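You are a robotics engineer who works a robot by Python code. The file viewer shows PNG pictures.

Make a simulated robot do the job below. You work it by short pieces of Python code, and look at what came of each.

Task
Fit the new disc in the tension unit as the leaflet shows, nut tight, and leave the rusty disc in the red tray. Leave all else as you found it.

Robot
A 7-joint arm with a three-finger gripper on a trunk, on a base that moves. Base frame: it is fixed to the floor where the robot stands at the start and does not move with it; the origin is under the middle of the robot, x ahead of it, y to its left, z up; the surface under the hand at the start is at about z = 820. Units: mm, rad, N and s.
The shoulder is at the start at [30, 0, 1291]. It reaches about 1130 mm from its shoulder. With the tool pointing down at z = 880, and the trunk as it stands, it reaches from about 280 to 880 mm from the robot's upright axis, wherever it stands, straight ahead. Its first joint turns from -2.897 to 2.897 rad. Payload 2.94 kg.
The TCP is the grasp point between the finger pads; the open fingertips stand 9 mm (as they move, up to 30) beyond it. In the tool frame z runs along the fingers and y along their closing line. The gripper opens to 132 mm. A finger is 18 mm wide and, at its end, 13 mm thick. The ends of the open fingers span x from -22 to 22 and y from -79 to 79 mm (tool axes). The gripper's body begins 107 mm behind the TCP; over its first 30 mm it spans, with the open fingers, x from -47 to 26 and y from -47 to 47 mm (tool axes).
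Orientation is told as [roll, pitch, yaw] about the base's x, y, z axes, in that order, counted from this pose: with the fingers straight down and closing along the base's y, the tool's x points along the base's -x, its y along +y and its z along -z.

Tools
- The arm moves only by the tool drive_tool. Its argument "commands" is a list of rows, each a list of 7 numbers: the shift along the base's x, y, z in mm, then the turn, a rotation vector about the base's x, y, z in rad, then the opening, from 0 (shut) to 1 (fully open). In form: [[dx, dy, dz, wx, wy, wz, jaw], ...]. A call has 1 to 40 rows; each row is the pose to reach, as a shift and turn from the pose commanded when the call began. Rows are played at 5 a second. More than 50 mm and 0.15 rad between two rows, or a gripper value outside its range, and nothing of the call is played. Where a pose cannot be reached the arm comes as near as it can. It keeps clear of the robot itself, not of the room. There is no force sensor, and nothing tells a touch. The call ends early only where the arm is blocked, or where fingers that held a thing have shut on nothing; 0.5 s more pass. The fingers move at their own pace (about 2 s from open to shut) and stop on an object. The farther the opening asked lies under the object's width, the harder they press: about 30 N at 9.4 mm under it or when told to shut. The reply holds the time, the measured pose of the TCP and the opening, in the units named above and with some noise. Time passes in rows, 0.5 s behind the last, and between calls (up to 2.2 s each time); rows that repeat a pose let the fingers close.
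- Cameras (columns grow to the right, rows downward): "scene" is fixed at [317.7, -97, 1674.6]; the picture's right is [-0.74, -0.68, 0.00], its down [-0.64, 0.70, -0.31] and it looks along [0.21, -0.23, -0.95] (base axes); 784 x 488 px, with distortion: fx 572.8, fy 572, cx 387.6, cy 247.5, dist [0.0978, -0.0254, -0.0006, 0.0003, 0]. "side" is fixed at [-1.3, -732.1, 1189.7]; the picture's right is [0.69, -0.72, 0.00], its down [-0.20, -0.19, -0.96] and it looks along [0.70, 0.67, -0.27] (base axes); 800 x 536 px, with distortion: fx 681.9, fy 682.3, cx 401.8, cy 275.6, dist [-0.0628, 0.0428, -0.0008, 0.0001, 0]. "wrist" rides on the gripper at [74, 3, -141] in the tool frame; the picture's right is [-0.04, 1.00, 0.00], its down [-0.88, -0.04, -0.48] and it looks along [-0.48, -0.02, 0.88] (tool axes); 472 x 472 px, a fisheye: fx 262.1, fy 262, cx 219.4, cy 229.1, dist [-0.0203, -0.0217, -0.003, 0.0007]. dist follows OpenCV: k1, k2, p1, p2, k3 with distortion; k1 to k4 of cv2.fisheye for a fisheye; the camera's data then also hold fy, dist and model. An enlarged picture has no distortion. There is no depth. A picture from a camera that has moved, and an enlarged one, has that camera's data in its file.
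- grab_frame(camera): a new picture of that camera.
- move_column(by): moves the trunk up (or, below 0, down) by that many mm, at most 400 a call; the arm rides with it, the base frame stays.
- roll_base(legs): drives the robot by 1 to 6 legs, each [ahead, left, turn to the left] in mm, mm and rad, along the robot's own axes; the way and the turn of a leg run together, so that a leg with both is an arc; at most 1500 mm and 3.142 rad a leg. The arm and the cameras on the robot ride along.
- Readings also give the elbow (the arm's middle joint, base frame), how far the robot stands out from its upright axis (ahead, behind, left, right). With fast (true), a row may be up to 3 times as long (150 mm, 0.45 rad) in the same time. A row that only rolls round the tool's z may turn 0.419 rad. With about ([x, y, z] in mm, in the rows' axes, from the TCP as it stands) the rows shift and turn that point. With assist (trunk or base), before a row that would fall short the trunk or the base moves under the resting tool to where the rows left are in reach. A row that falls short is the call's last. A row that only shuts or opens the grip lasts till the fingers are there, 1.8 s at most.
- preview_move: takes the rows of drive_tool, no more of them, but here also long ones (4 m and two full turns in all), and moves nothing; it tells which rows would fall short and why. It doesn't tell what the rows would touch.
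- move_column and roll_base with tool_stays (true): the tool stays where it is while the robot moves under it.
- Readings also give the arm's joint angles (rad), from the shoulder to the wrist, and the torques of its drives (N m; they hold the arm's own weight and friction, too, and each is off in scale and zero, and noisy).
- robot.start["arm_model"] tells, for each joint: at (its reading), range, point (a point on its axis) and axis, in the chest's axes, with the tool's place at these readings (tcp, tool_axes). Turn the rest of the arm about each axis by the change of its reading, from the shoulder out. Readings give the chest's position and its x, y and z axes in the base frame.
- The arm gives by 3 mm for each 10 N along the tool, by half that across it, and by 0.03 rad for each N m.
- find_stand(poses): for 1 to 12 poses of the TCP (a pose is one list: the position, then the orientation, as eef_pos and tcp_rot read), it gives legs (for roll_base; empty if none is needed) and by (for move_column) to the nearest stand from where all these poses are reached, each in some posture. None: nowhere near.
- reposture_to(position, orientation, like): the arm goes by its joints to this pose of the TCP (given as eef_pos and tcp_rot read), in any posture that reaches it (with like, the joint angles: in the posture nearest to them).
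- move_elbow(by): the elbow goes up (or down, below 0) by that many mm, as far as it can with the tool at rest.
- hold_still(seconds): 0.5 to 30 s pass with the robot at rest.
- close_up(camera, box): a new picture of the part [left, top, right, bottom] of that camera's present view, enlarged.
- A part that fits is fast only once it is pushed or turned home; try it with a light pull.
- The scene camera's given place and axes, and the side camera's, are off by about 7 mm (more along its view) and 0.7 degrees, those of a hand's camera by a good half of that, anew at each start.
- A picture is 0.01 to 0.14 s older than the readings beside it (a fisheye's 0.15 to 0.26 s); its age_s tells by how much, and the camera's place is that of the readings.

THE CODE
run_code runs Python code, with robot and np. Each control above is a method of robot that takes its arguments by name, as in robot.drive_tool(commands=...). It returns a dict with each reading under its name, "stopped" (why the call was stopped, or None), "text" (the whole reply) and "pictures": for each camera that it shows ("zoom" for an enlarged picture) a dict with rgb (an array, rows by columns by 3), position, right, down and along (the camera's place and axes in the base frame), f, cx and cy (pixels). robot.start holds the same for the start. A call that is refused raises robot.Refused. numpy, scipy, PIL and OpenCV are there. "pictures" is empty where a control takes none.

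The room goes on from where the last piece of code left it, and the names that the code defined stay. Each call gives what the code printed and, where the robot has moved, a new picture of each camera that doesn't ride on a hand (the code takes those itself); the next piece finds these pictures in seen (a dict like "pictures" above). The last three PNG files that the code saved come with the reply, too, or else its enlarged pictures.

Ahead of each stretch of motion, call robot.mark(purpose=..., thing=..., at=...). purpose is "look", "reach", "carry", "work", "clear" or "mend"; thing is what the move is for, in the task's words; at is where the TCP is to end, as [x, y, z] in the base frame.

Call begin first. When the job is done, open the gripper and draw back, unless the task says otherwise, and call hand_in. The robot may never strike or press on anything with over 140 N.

Request:
begin()

```text
The code runs in /workdir/runs/start0.
time: 0.0
eef_pos: [318.0, -420.7, 1073.2]
tcp_rot: [0.002, 0.001, -0.001]
gripper_width: 131.8
joint angles: [0.972, 0.166, 0.593, 1.726, 0.002, 0.654, -0.974]
joint torques: [-1.89, -22.53, -22.72, -10.01, 0.41, 0.42, -0.33]
elbow: [155.1, -184.3, 1644.5]
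trunk travel left (down, up): [-355.0, 185.0]
robot x, y, heading: [2.3, -4.5, -0.002]
stands out: [382.0, 270.0, 271.0, 509.0]
chest position: [2.9, -2.6, 1290.1]
chest axes: [[1.0, 0.0, -0.0027], [0.0, 1.0, 0.0022], [0.0027, -0.0022, 1.0]]
at 0 s; pictures: scene, side
```

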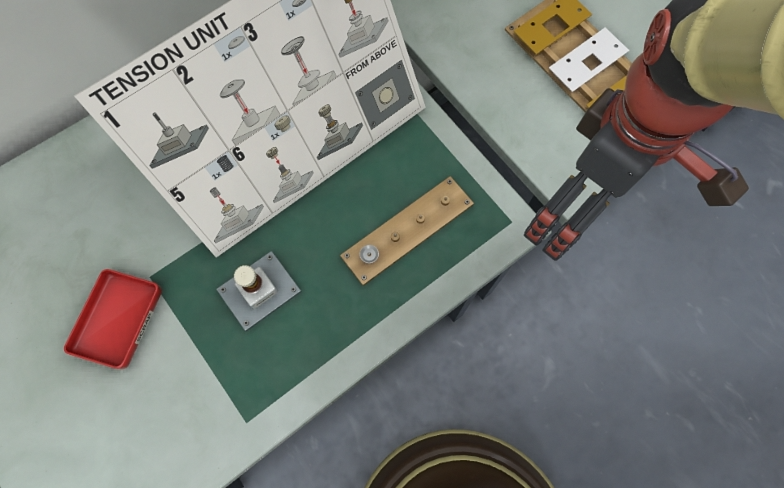

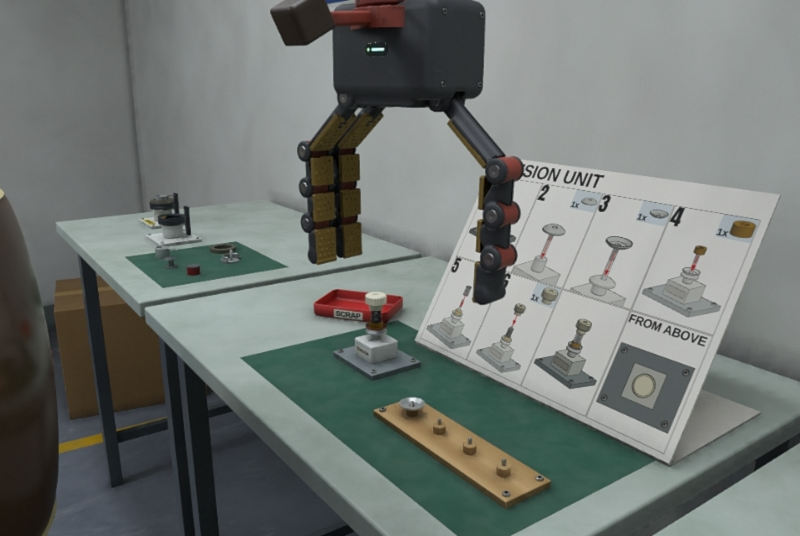

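```python
from PIL import Image
import cv2
print(robot.start.keys())
print(robot.start['arm_model'])
def zoom(cam, box, name=None):
    r = robot.close_up(camera=cam, box=box)
    p = r['pictures']['zoom']
    if name: Image.fromarray(p['rgb']).save(name)
    return p
p=zoom('scene',[70,0,270,190],'a.png'); print(p['rgb'].shape, {k:v for k,v in p.items() if k!='rgb'})
p=zoom('scene',[230,0,430,170],'b.png')
p=zoom('scene',[150,90,380,260],'c.png')
```

```text
dict_keys(['stopped', 'text', 'time', 'eef_pos', 'tcp_rot', 'gripper_width', 'joint angles', 'joint torques', 'elbow', 'trunk travel left (down, up)', 'robot x, y, heading', 'stands out', 'chest position', 'chest axes', 'pictures', 'arm_model'])
{'at': [0.97285, 0.16633, 0.59324, 1.72578, 0.00105, 0.65432, -0.97372], 'range': [[-2.86234, 2.86234], [-1.46608, 2.05949], [-0.45379, 1.65806], [0.03491, 2.56563], [-2.86234, 2.86234], [-2.00713, 2.00713], [-3.00197, 3.00197]], 'point': [[27.0, 2.4, -176.9], [26.6, 2.8, 1.1], [46.8, -27.3, 221.8], [150.1, -179.2, 355.9], [214.2, -273.2, 277.0], [311.2, -415.3, 55.1], [311.5, -415.5, -14.9]], 'axis': [[0.0027, -0.0022, -1.0], [0.8265, 0.5629, 0.001], [0.8265, 0.5629, 0.001], [0.8265, 0.5629, 0.001], [0.3456, -0.506, -0.7903], [0.827, 0.5623, 0.0016], [0.0043, -0.0034, -1.0]], 'slides': [False, False, False, False, False, False, False], 'tcp': [312.4, -416.2, -212.9], 'tool_axes': [[-1.0, 0.0, -0.0043], [0.0, 1.0, -0.0034], [0.0043, -0.0034, -1.0]]}
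(488, 784, 3) {'position': array([ 317.7,  -97. , 1674.6]), 'right': array([-0.736, -0.677,  0.   ]), 'down': array([-0.644 ,  0.7001, -0.3084]), 'along': array([ 0.2088, -0.227 , -0.9512]), 'f': 1498.3, 'cx': 947.2, 'cy': 634.7, 'age_s': 0.016}
at 0 s; pictures: a.png, b.png, c.png
```

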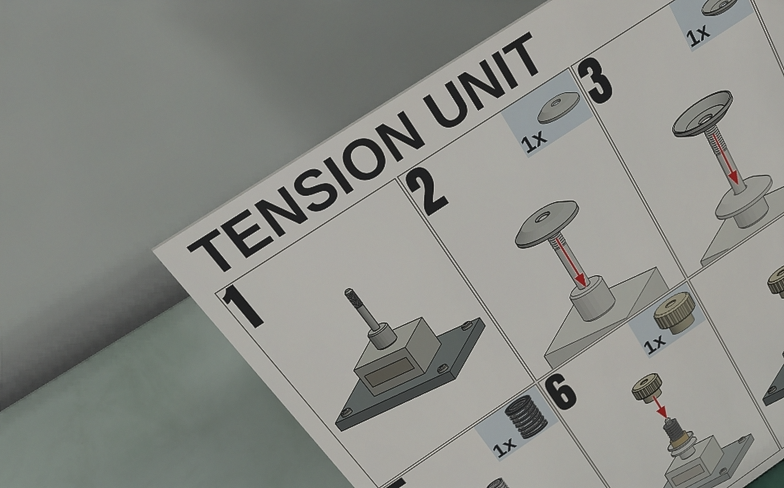

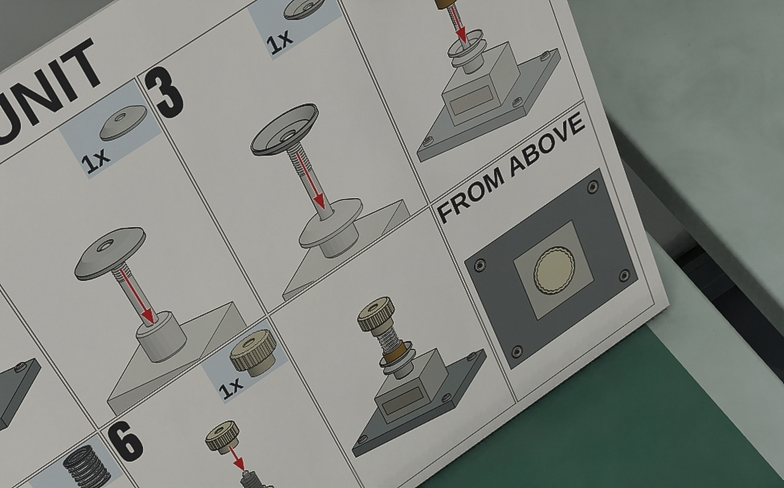

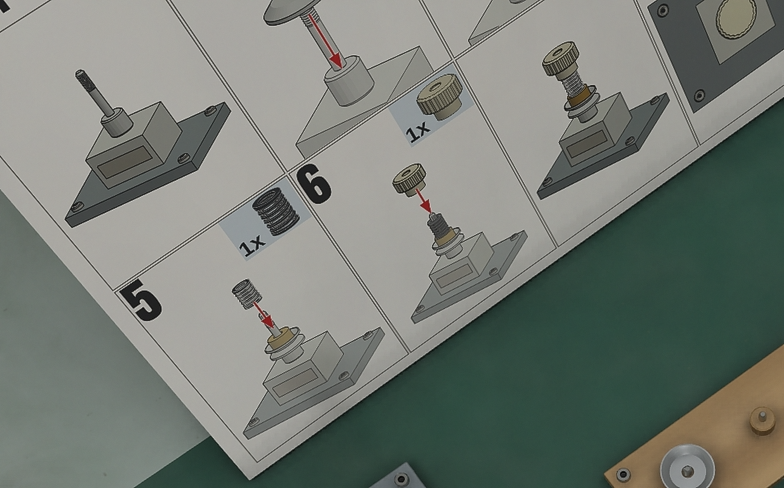

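```python
p=zoom('side',[320,280,440,385],'a.png'); 
p=zoom('side',[370,385,560,515],'b.png')
p=zoom('side',[520,170,780,345],'c.png')
```

```text
at 0 s; pictures: a.png, b.png, c.png
```

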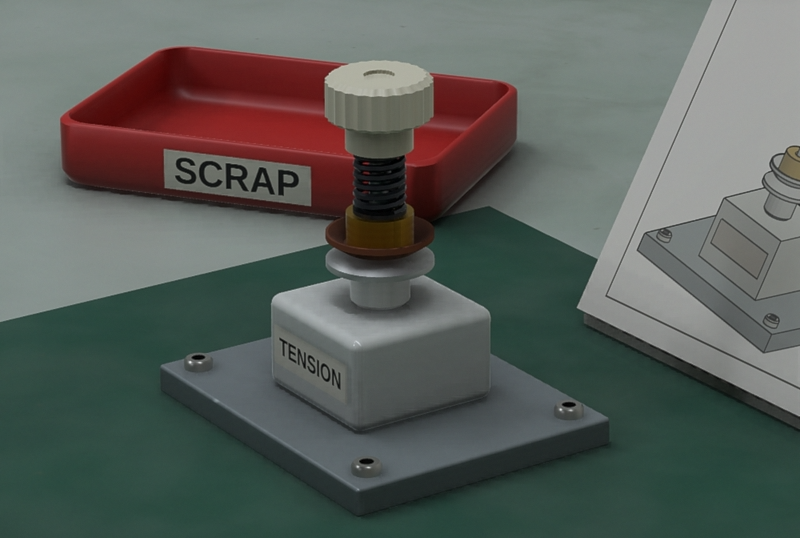

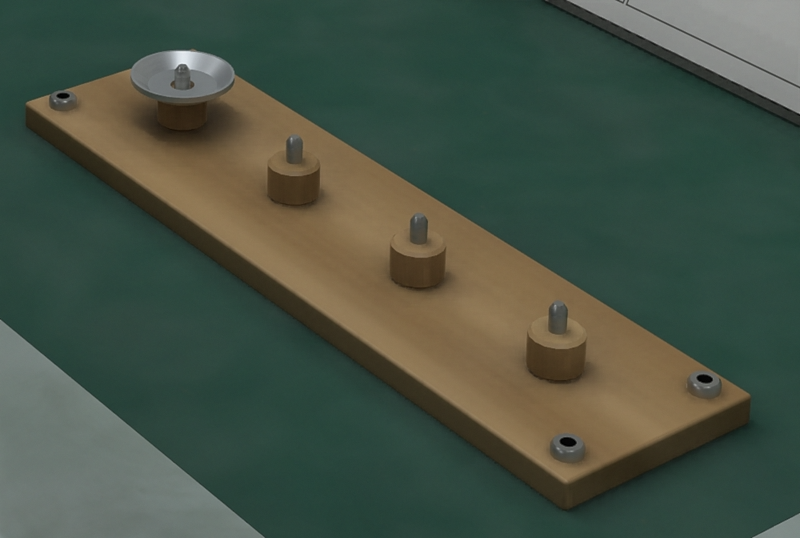

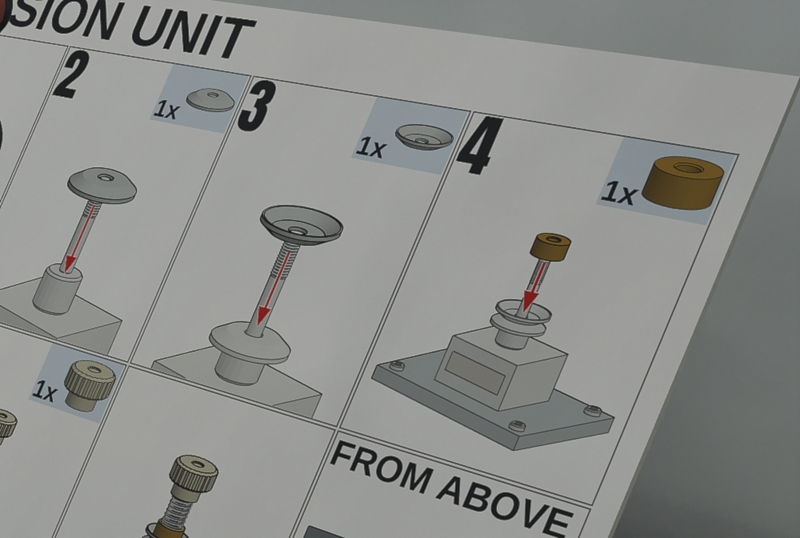

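```python
p=zoom('scene',[205,245,315,335],'a.png'); 
p=zoom('scene',[330,170,480,290],'b.png')
p=zoom('scene',[50,260,180,380],'c.png')
```

```text
at 0 s; pictures: a.png, b.png, c.png
```

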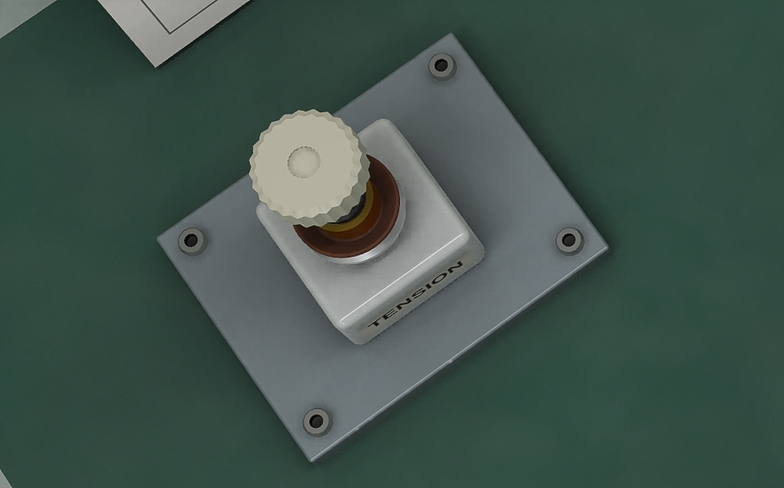

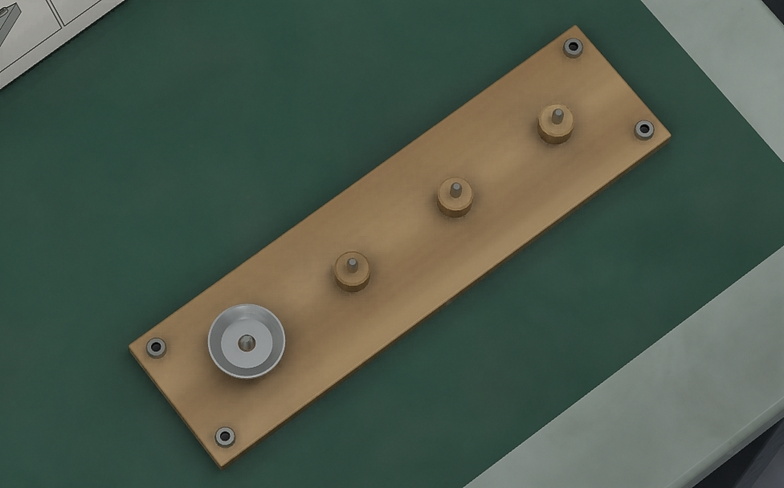

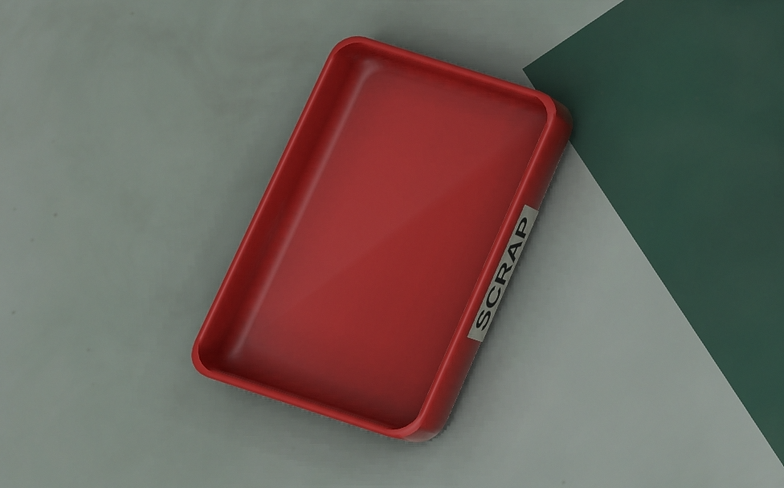

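```python
import pickle
Z={}
Z['su']=zoom('side',[310,290,443,379]); 
Z['sp1']=zoom('side',[370,385,503,474]); 
Z['sp2']=zoom('side',[430,425,563,514]); 
Z['cu']=zoom('scene',[195,250,325,331]); 
Z['cp1']=zoom('scene',[320,210,450,291]); 
Z['cp2']=zoom('scene',[370,165,500,246]); 
for k,p in Z.items(): print(k,p['f'],p['cx'],p['cy'],p['rgb'].shape)
def crop(p,box,s,name):
    im=p['rgb'] if isinstance(p,dict) else p
    im=Image.fromarray(im).crop(box).resize(((box[2]-box[0])*s,(box[3]-box[1])*s),Image.BICUBIC)
    im.save(name)
crop(Z['su'],(300,0,500,260),4,'a.png')
w=robot.grab_frame(camera='wrist')['pictures']['wrist']
print({k:v for k,v in w.items() if k!='rgb'})
crop(w,(0,0,472,472),2,'b.png')
print({k:v for k,v in robot.start['pictures']['side'].items() if k!='rgb'})
```

```text
su 4092.4 552.3 -85.5 (538, 800, 3)
sp1 4068.6 191.4 -653.8 (538, 800, 3)
sp2 4027.2 -164.8 -885.3 (538, 800, 3)
cu 3460.1 1156.3 -15.2 (488, 784, 3)
cp1 3449.8 407.4 226.2 (488, 784, 3)
cp2 3453.3 107.5 497.1 (488, 784, 3)
{'position': array([ 243. , -417.1, 1214.2]), 'right': array([4.310e-02, 9.991e-01, 8.000e-04]), 'down': array([ 0.8802, -0.0383,  0.473 ]), 'along': array([ 0.4726, -0.0198, -0.881 ]), 'f': 262.1, 'cx': 219.4, 'cy': 229.1, 'fy': 262.0, 'dist': array([-0.0203, -0.0217, -0.003 ,  0.0007]), 'model': 'fisheye', 'age_s': 0.233}
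{'position': array([  -1.3, -732.1, 1189.7]), 'right': array([ 0.6912, -0.7227,  0.    ]), 'down': array([-0.1965, -0.188 , -0.9623]), 'along': array([ 0.6954,  0.6652, -0.2719]), 'f': 681.9, 'cx': 401.8, 'cy': 275.6, 'fy': 682.3, 'dist': array([-0.0628,  0.0428, -0.0008,  0.0001,  0.    ]), 'model': 'radial', 'age_s': 0.032}
at 0 s; pictures: a.png, b.png
```

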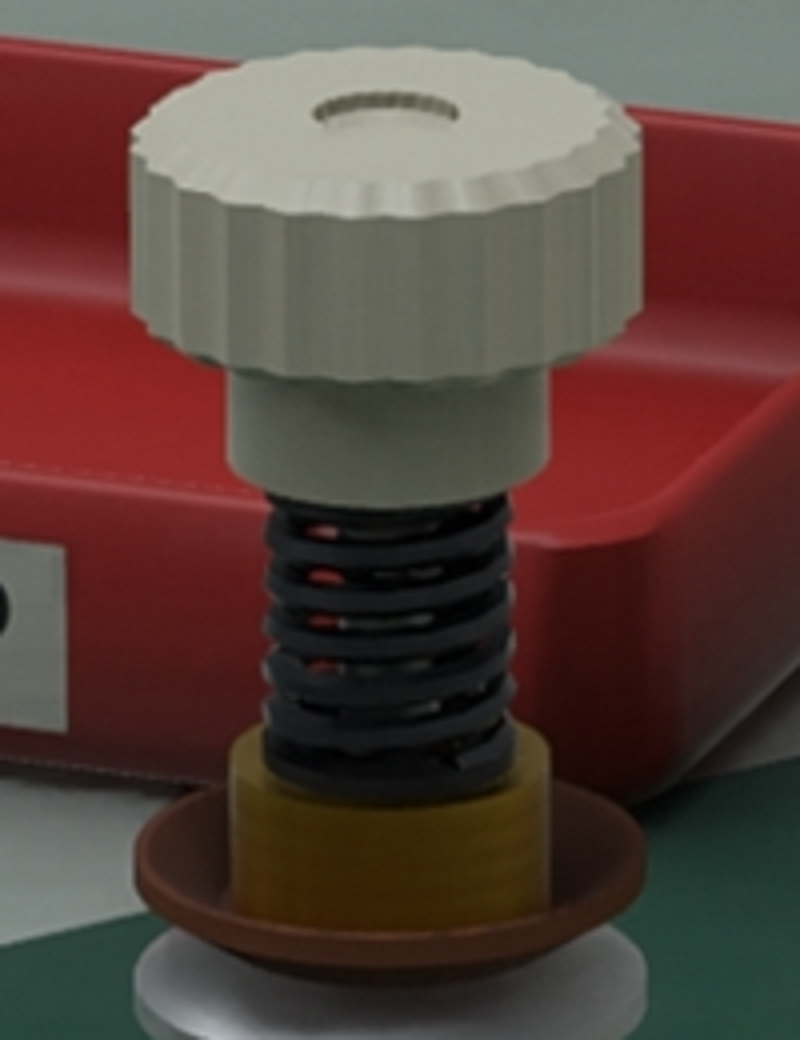

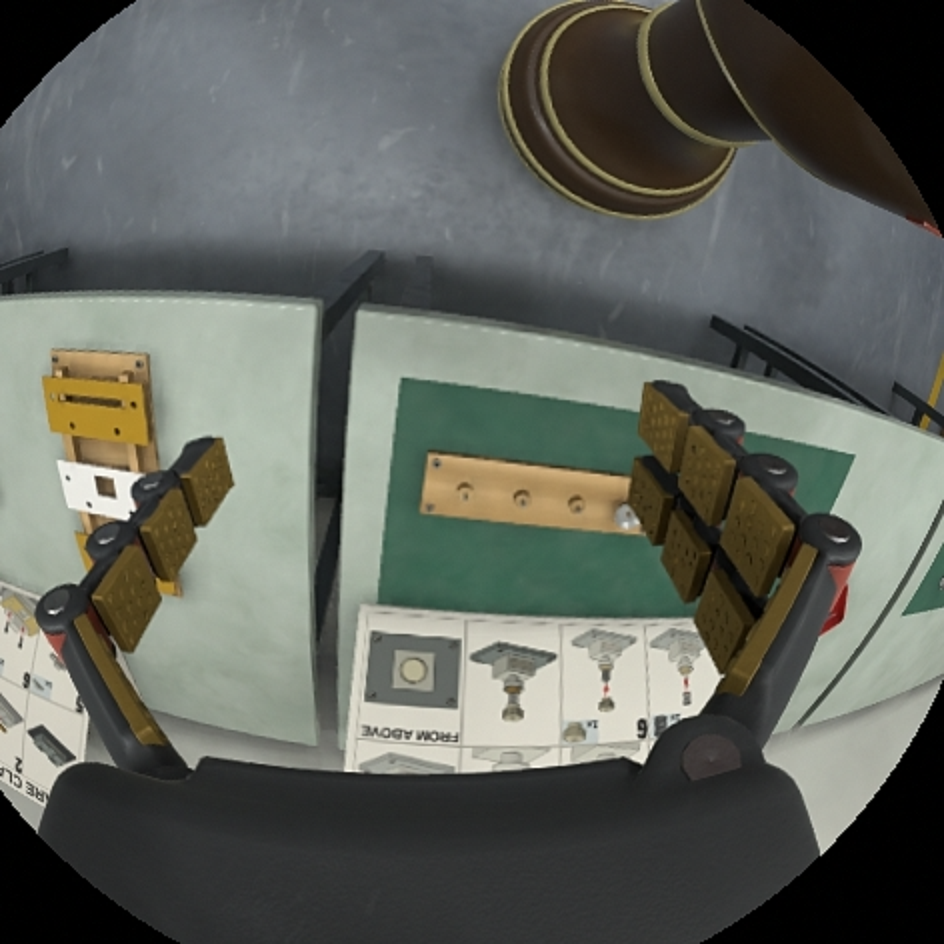

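```python
Z['w1']=zoom('wrist',[200,205,280,285]); 
Z['w2']=zoom('wrist',[255,215,335,295]); 
for k in ['w1','w2']: print(k,{a:b for a,b in Z[k].items() if a!='rgb'},Z[k]['rgb'].shape)
def save(p,name): Image.fromarray(p['rgb'] if isinstance(p,dict) else p).save(name)
save(np.vstack([Z['su']['rgb'],Z['sp1']['rgb'],Z['sp2']['rgb']]),'a.png')
save(np.vstack([Z['cu']['rgb'],Z['cp1']['rgb'],Z['cp2']['rgb']]),'b.png')
save(np.hstack([Z['w1']['rgb'],Z['w2']['rgb']]),'c.png')
```

```text
w1 {'position': array([ 243. , -417.1, 1214.2]), 'right': array([4.310e-02, 9.991e-01, 8.000e-04]), 'down': array([ 0.8802, -0.0383,  0.473 ]), 'along': array([ 0.4726, -0.0198, -0.881 ]), 'f': 1498.5, 'cx': 112.6, 'cy': 140.4, 'age_s': 0.233} (472, 472, 3)
w2 {'position': array([ 243. , -417.1, 1214.2]), 'right': array([4.310e-02, 9.991e-01, 8.000e-04]), 'down': array([ 0.8802, -0.0383,  0.473 ]), 'along': array([ 0.4726, -0.0198, -0.881 ]), 'f': 1348.4, 'cx': -185.1, 'cy': 87.7, 'age_s': 0.233} (472, 472, 3)
at 0 s; pictures: a.png, b.png, c.png
```

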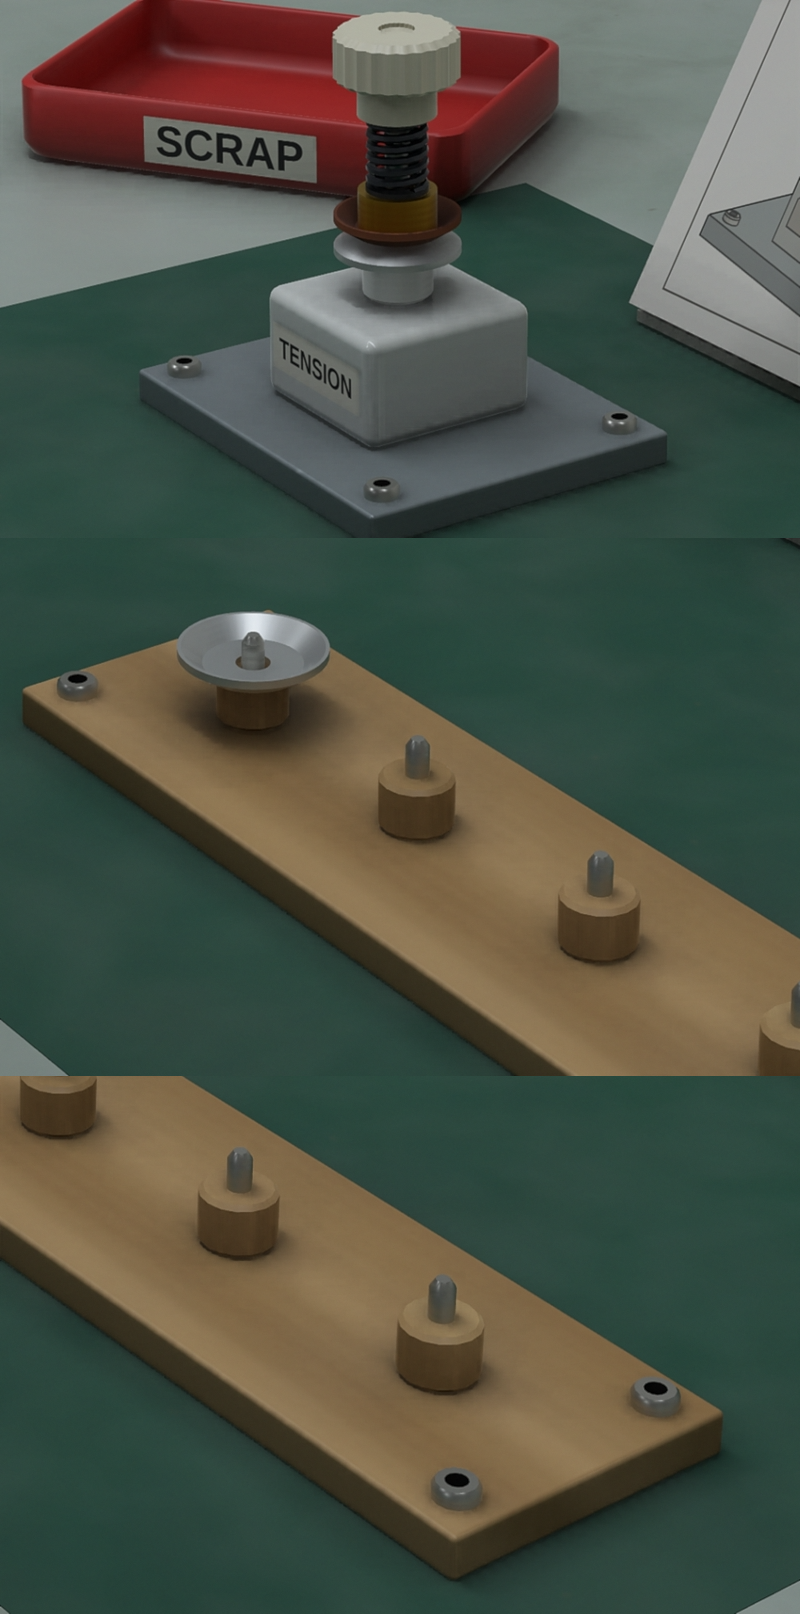

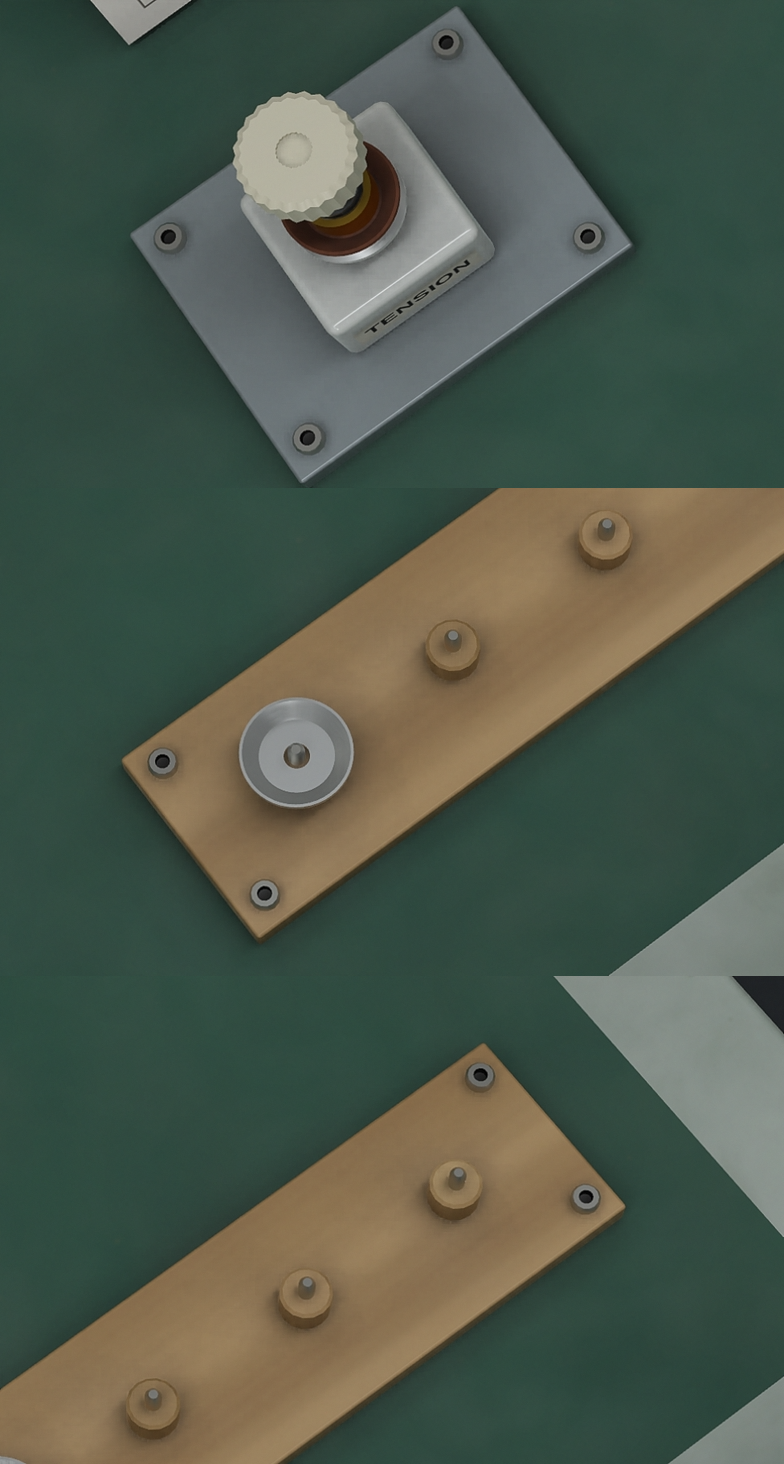

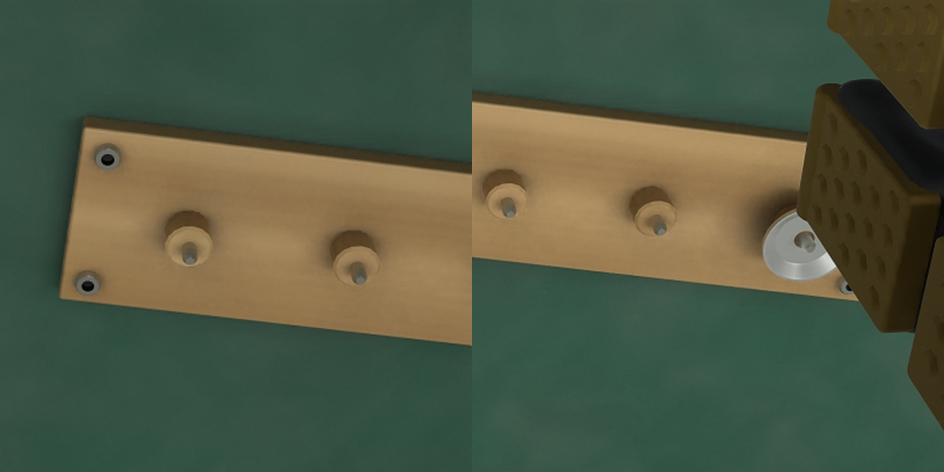

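```python
from scipy.spatial.transform import Rotation as Rot
from scipy.optimize import least_squares
np.set_printoptions(precision=3,suppress=True,linewidth=160)
def Rcam(p):
    M=np.array([p['right'],p['down'],p['along']]).T
    u,s,vt=np.linalg.svd(M); return u@vt
def nrm(p,u,v): return np.array([(u-p['cx'])/p['f'],(v-p['cy'])/p['f'],1.0])
def ray(p,u,v):
    d=Rcam(p)@nrm(p,u,v); return np.array(p['position'],float),d/np.linalg.norm(d)
def tri(rays):
    A=np.zeros((3,3));b=np.zeros(3)
    for o,d in rays:
        P=np.eye(3)-np.outer(d,d);A+=P;b+=P@o
    x=np.linalg.solve(A,b)
    return x,[np.linalg.norm(np.cross(x-o,d)) for o,d in rays]
def dark(p,u,v,r=12):
    g=p['rgb'].astype(float).mean(2)
    g=cv2.GaussianBlur(g,(0,0),0.7)
    u0,v0=int(round(u)),int(round(v))
    x0,y0=max(0,u0-r),max(0,v0-r)
    s=g[y0:v0+r+1,x0:u0+r+1]
    c=g[v0-2:v0+3,u0-2:u0+3]; lo=c.min()
    iy,ix=np.unravel_index(c.argmin(),c.shape)
    hi=np.percentile(s,70); th=lo+0.45*(hi-lo)
    n,l=cv2.connectedComponents((s<th).astype(np.uint8),connectivity=4)
    m=l==l[v0-2+iy-y0,u0-2+ix-x0]
    yy,xx=np.nonzero(m)
    return xx.mean()+x0,yy.mean()+y0,m.sum()
OBS=[] # name, camname, pic, u, v, sigma px
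def add(name,cam,p,u,v,d=False,s=1.0,r=13):
    if d:
        u2,v2,n=dark(p,u,v,r); print(name,cam,(u,v),'->',round(u2,1),round(v2,1),n); u,v=u2,v2; s=s*0.6
    OBS.append((name,cam,p,u,v,s))
for n,u,v in [('Ufl',307,438),('Ufr',588,236),('Ubr',446,42),('Ubl',168,236)]: add(n,'scene',Z['cu'],u,v,True)
for n,u,v in [('Ufl',184,361),('Ufr',382,483),('Ubr',619,416)]: add(n,'side',Z['su'],u,v,True)
add('Bfl','scene',Z['cp1'],264,893-488,True);add('Bbl','scene',Z['cp1'],162,761-488,True)
add('Bfr','scene',Z['cp2'],586,1196-976,True);add('Bbr','scene',Z['cp2'],480,1074-976,True)
add('Bfl','side',Z['sp1'],77,679-538,True);add('Bfr','side',Z['sp2'],456,1480-1076,True,r=16);add('Bbr','side',Z['sp2'],655,1388-1076,True,r=16)
add('Bfr','wrist',Z['w1'],107,159,True);add('Bbr','wrist',Z['w1'],87,286,True)
add('nut0','scene',Z['cu'],293.5,149.5);add('nut0','side',Z['su'],300+387/4-.5,113/4-.5)
add('P2','scene',Z['cp2'],152.5,1394-976);add('P3','scene',Z['cp2'],307,1282.5-976);add('P4','scene',Z['cp2'],458.5,1173-976)
add('P2','side',Z['sp1'],417.5,738-538);add('P3','side',Z['sp1'],600.5,853.5-538);add('P4','side',Z['sp2'],442.5,1278-1076)
add('P1','side',Z['sp1'],253,634.5-538);add('P1','scene',Z['cp1'],295.5,748-488,s=2)
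add('P4','wrist',Z['w1'],189.5,259.5);add('P3','wrist',Z['w1'],360,280);add('P2','wrist',Z['w2'],660.5-472,231)
names=sorted(set(o[0] for o in OBS))
for n in names:
    rs=[ray(o[2],o[3],o[4]) for o in OBS if o[0]==n]
    if len(rs)>1: x,e=tri(rs); print(n,x,np.round(e,1))
Z['m1']=zoom('scene',[180,380,310,461]);Z['m2']=zoom('scene',[445,180,575,261]);Z['m3']=zoom('scene',[120,230,250,311])
save(np.vstack([Z[k]['rgb'] for k in ['m1','m2','m3']]),'a.png')
Z['n1']=zoom('side',[180,310,313,399]);Z['n2']=zoom('side',[600,420,733,509]);Z['n3']=zoom('side',[280,130,540,310])
save(np.vstack([Z[k]['rgb'] for k in ['n1','n2','n3']]),'b.png')
Z['m4']=zoom('scene',[370,70,500,151]);Z['m5']=zoom('scene',[505,185,635,266])
Z['w3']=zoom('wrist',[160,150,240,230]);Z['w4']=zoom('wrist',[395,200,455,260]);
save(np.vstack([Z['m4']['rgb'],Z['m5']['rgb'],np.hstack([Z['w3']['rgb'],Z['w4']['rgb']])[:,:784]]),'c.png')
```

```text
Ufl scene (307, 438) -> 306.9 437.2 182
Ufr scene (588, 236) -> 587.2 235.9 177
Ubr scene (446, 42) -> 445.7 41.7 165
Ubl scene (168, 236) -> 167.8 236.4 169
Ufl side (184, 361) -> 183.9 360.3 59
Ufr side (382, 483) -> 381.4 482.7 88
Ubr side (619, 416) -> 618.9 416.0 68
Bfl scene (264, 405) -> 264.1 404.7 170
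Bbl scene (162, 273) -> 162.0 272.6 165
Bfr scene (586, 220) -> 585.8 220.1 141
Bbr scene (480, 98) -> 480.2 98.2 135
Bfl side (77, 141) -> 77.1 140.3 125
Bfr side (456, 404) -> 456.5 403.6 256
Bbr side (655, 312) -> 655.2 311.8 224
Bfr wrist (107, 159) -> 107.2 159.6 108
Bbr wrist (87, 286) -> 87.4 285.9 92
Bbr [ 498.957 -438.959  834.968] [8.4 4.3 4.2]
Bfl [ 492.656 -235.25   836.997] [4.2 4.2]
Bfr [ 455.478 -431.172  835.481] [8.5 4.1 4.6]
P1 [ 509.522 -265.225  850.485] [4.5 4.5]
P2 [ 499.338 -310.897  850.376] [7.4 2.7 5.5]
P3 [ 490.667 -359.65   849.762] [7.7 3.1 5.1]
P4 [ 481.849 -408.555  849.241] [8.1 3.6 4.6]
Ubr [ 620.871 -161.854  836.853] [3.4 3.4]
Ufl [573.068 -69.623 837.844] [2.6 2.6]
Ufr [ 558.389 -150.787  837.146] [3.3 3.3]
nut0 [ 597.535 -114.948  921.789] [2.4 2.4]
at 0 s; pictures: a.png, b.png, c.png
```

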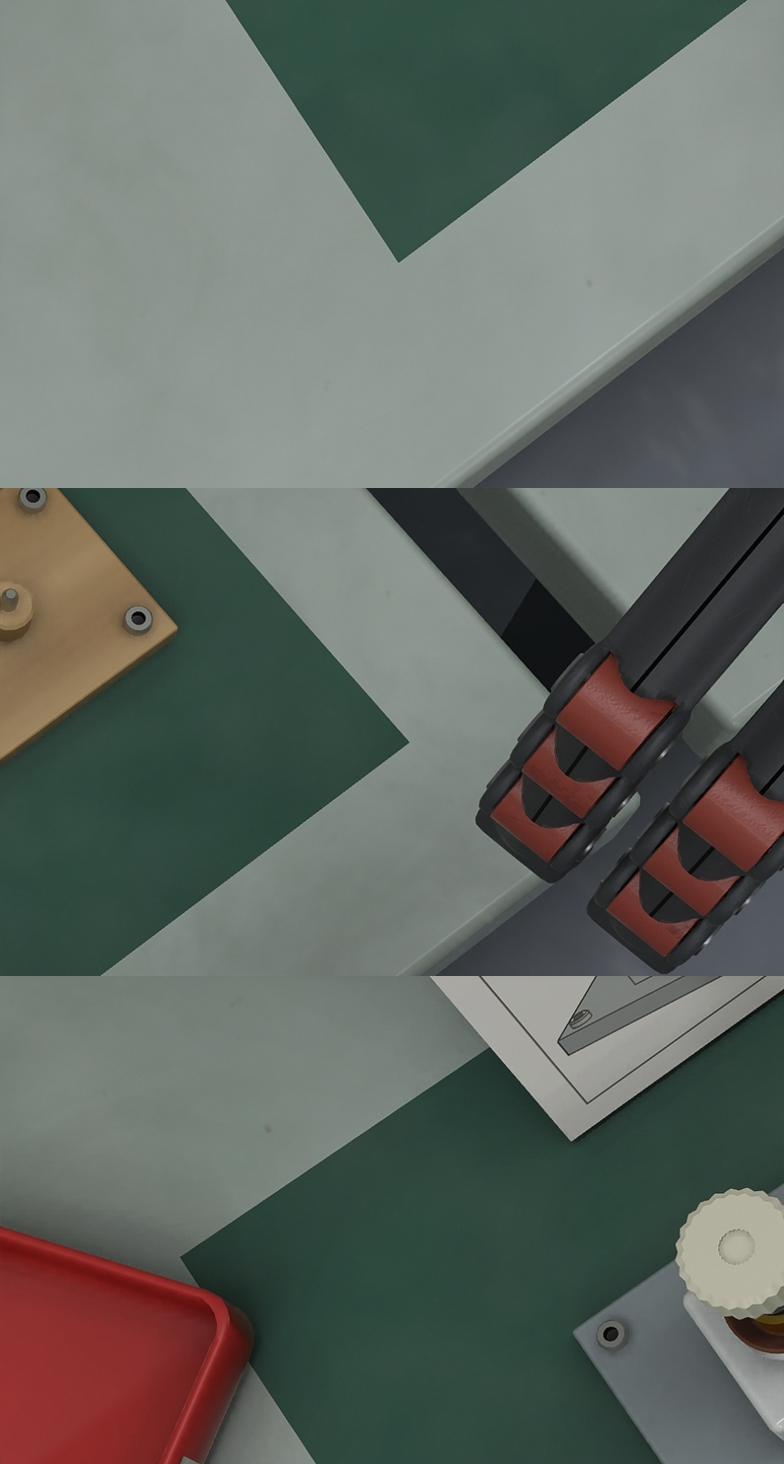

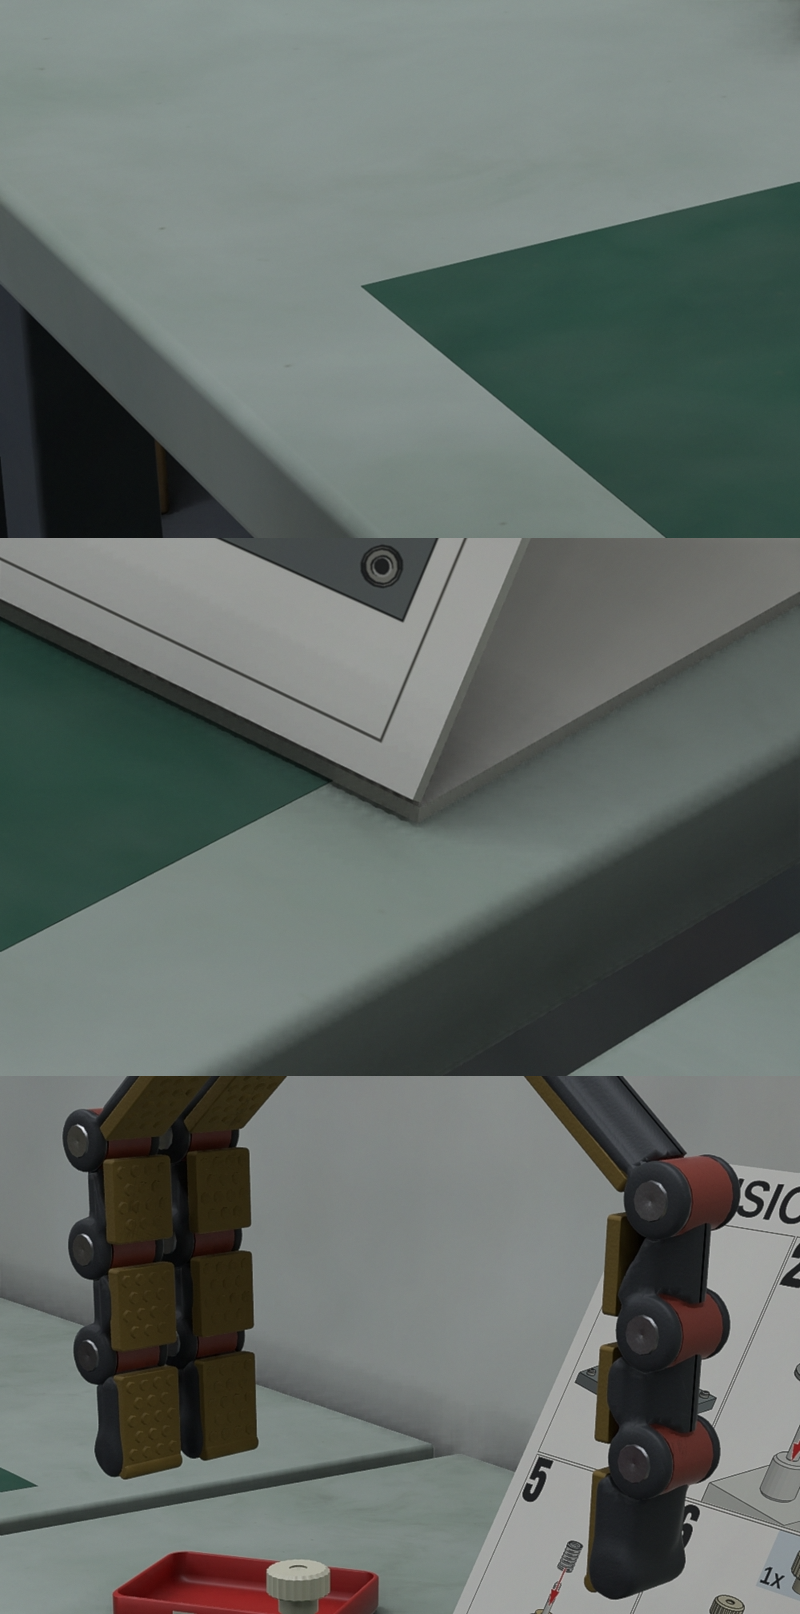

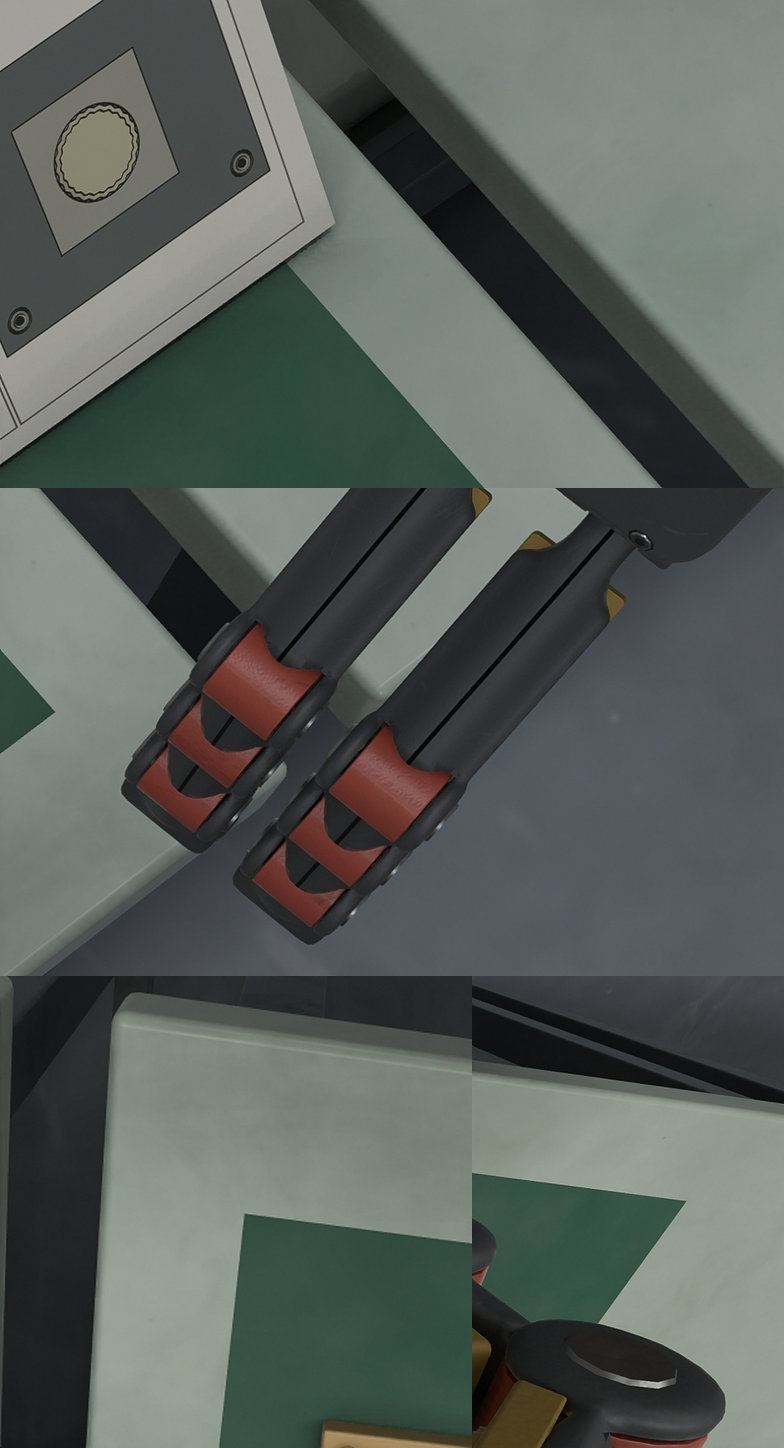

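```python
add('Mfl','scene',Z['m1'],398.5,262.5);add('Mfr','scene',Z['m2'],409.5,742-488);add('Mbl','scene',Z['m3'],180,1256.5-976)
add('Mfl','side',Z['n1'],360.5,285.5);add('Mbl','side',Z['su'],524.5,183)
add('Mfr','wrist',Z['w3'],244,1213.5-976);add('Mfl','wrist',Z['w4'],686-472,1201-976)
add('Lbl','scene',Z['m3'],587,1103-976);add('Lbl','side',Z['su'],664,288.5)
add('Lbr','scene',Z['m4'],303.5,221.5);add('Lbr','side',Z['n2'],381.5,740-538)
add('Ls','scene',Z['m4'],241.5,162.5);add('Ls','side',Z['n2'],381.5,565.5-538)
Z['w5']=zoom('wrist',[165,290,245,370])
Z['m6']=zoom('scene',[160,0,290,81]);Z['n4']=zoom('side',[520,160,653,249])
save(np.vstack([Z['m6']['rgb'],Z['n4']['rgb'][:,:784]]),'a.png');crop(Z['w5'],(0,0,472,472),2,'b.png')
Z['n5']=zoom('side',[300,0,500,134]);Z['m7']=zoom('scene',[550,115,700,208])
save(np.vstack([Z['m7']['rgb'],Z['n5']['rgb'][:,:784]]),'c.png')
r=robot.grab_frame(camera='wrist');print(r.keys(),r['text'])
for i in range(3): print(robot.grab_frame(camera='wrist')['pictures']['wrist']['position'])
```

```text
dict_keys(['stopped', 'text', 'taken', 'pictures']) taken
[ 243.  -417.1 1214.2]
[ 243.  -417.1 1214.2]
[ 243.  -417.1 1214.2]
at 0 s; pictures: a.png, b.png, c.png
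```

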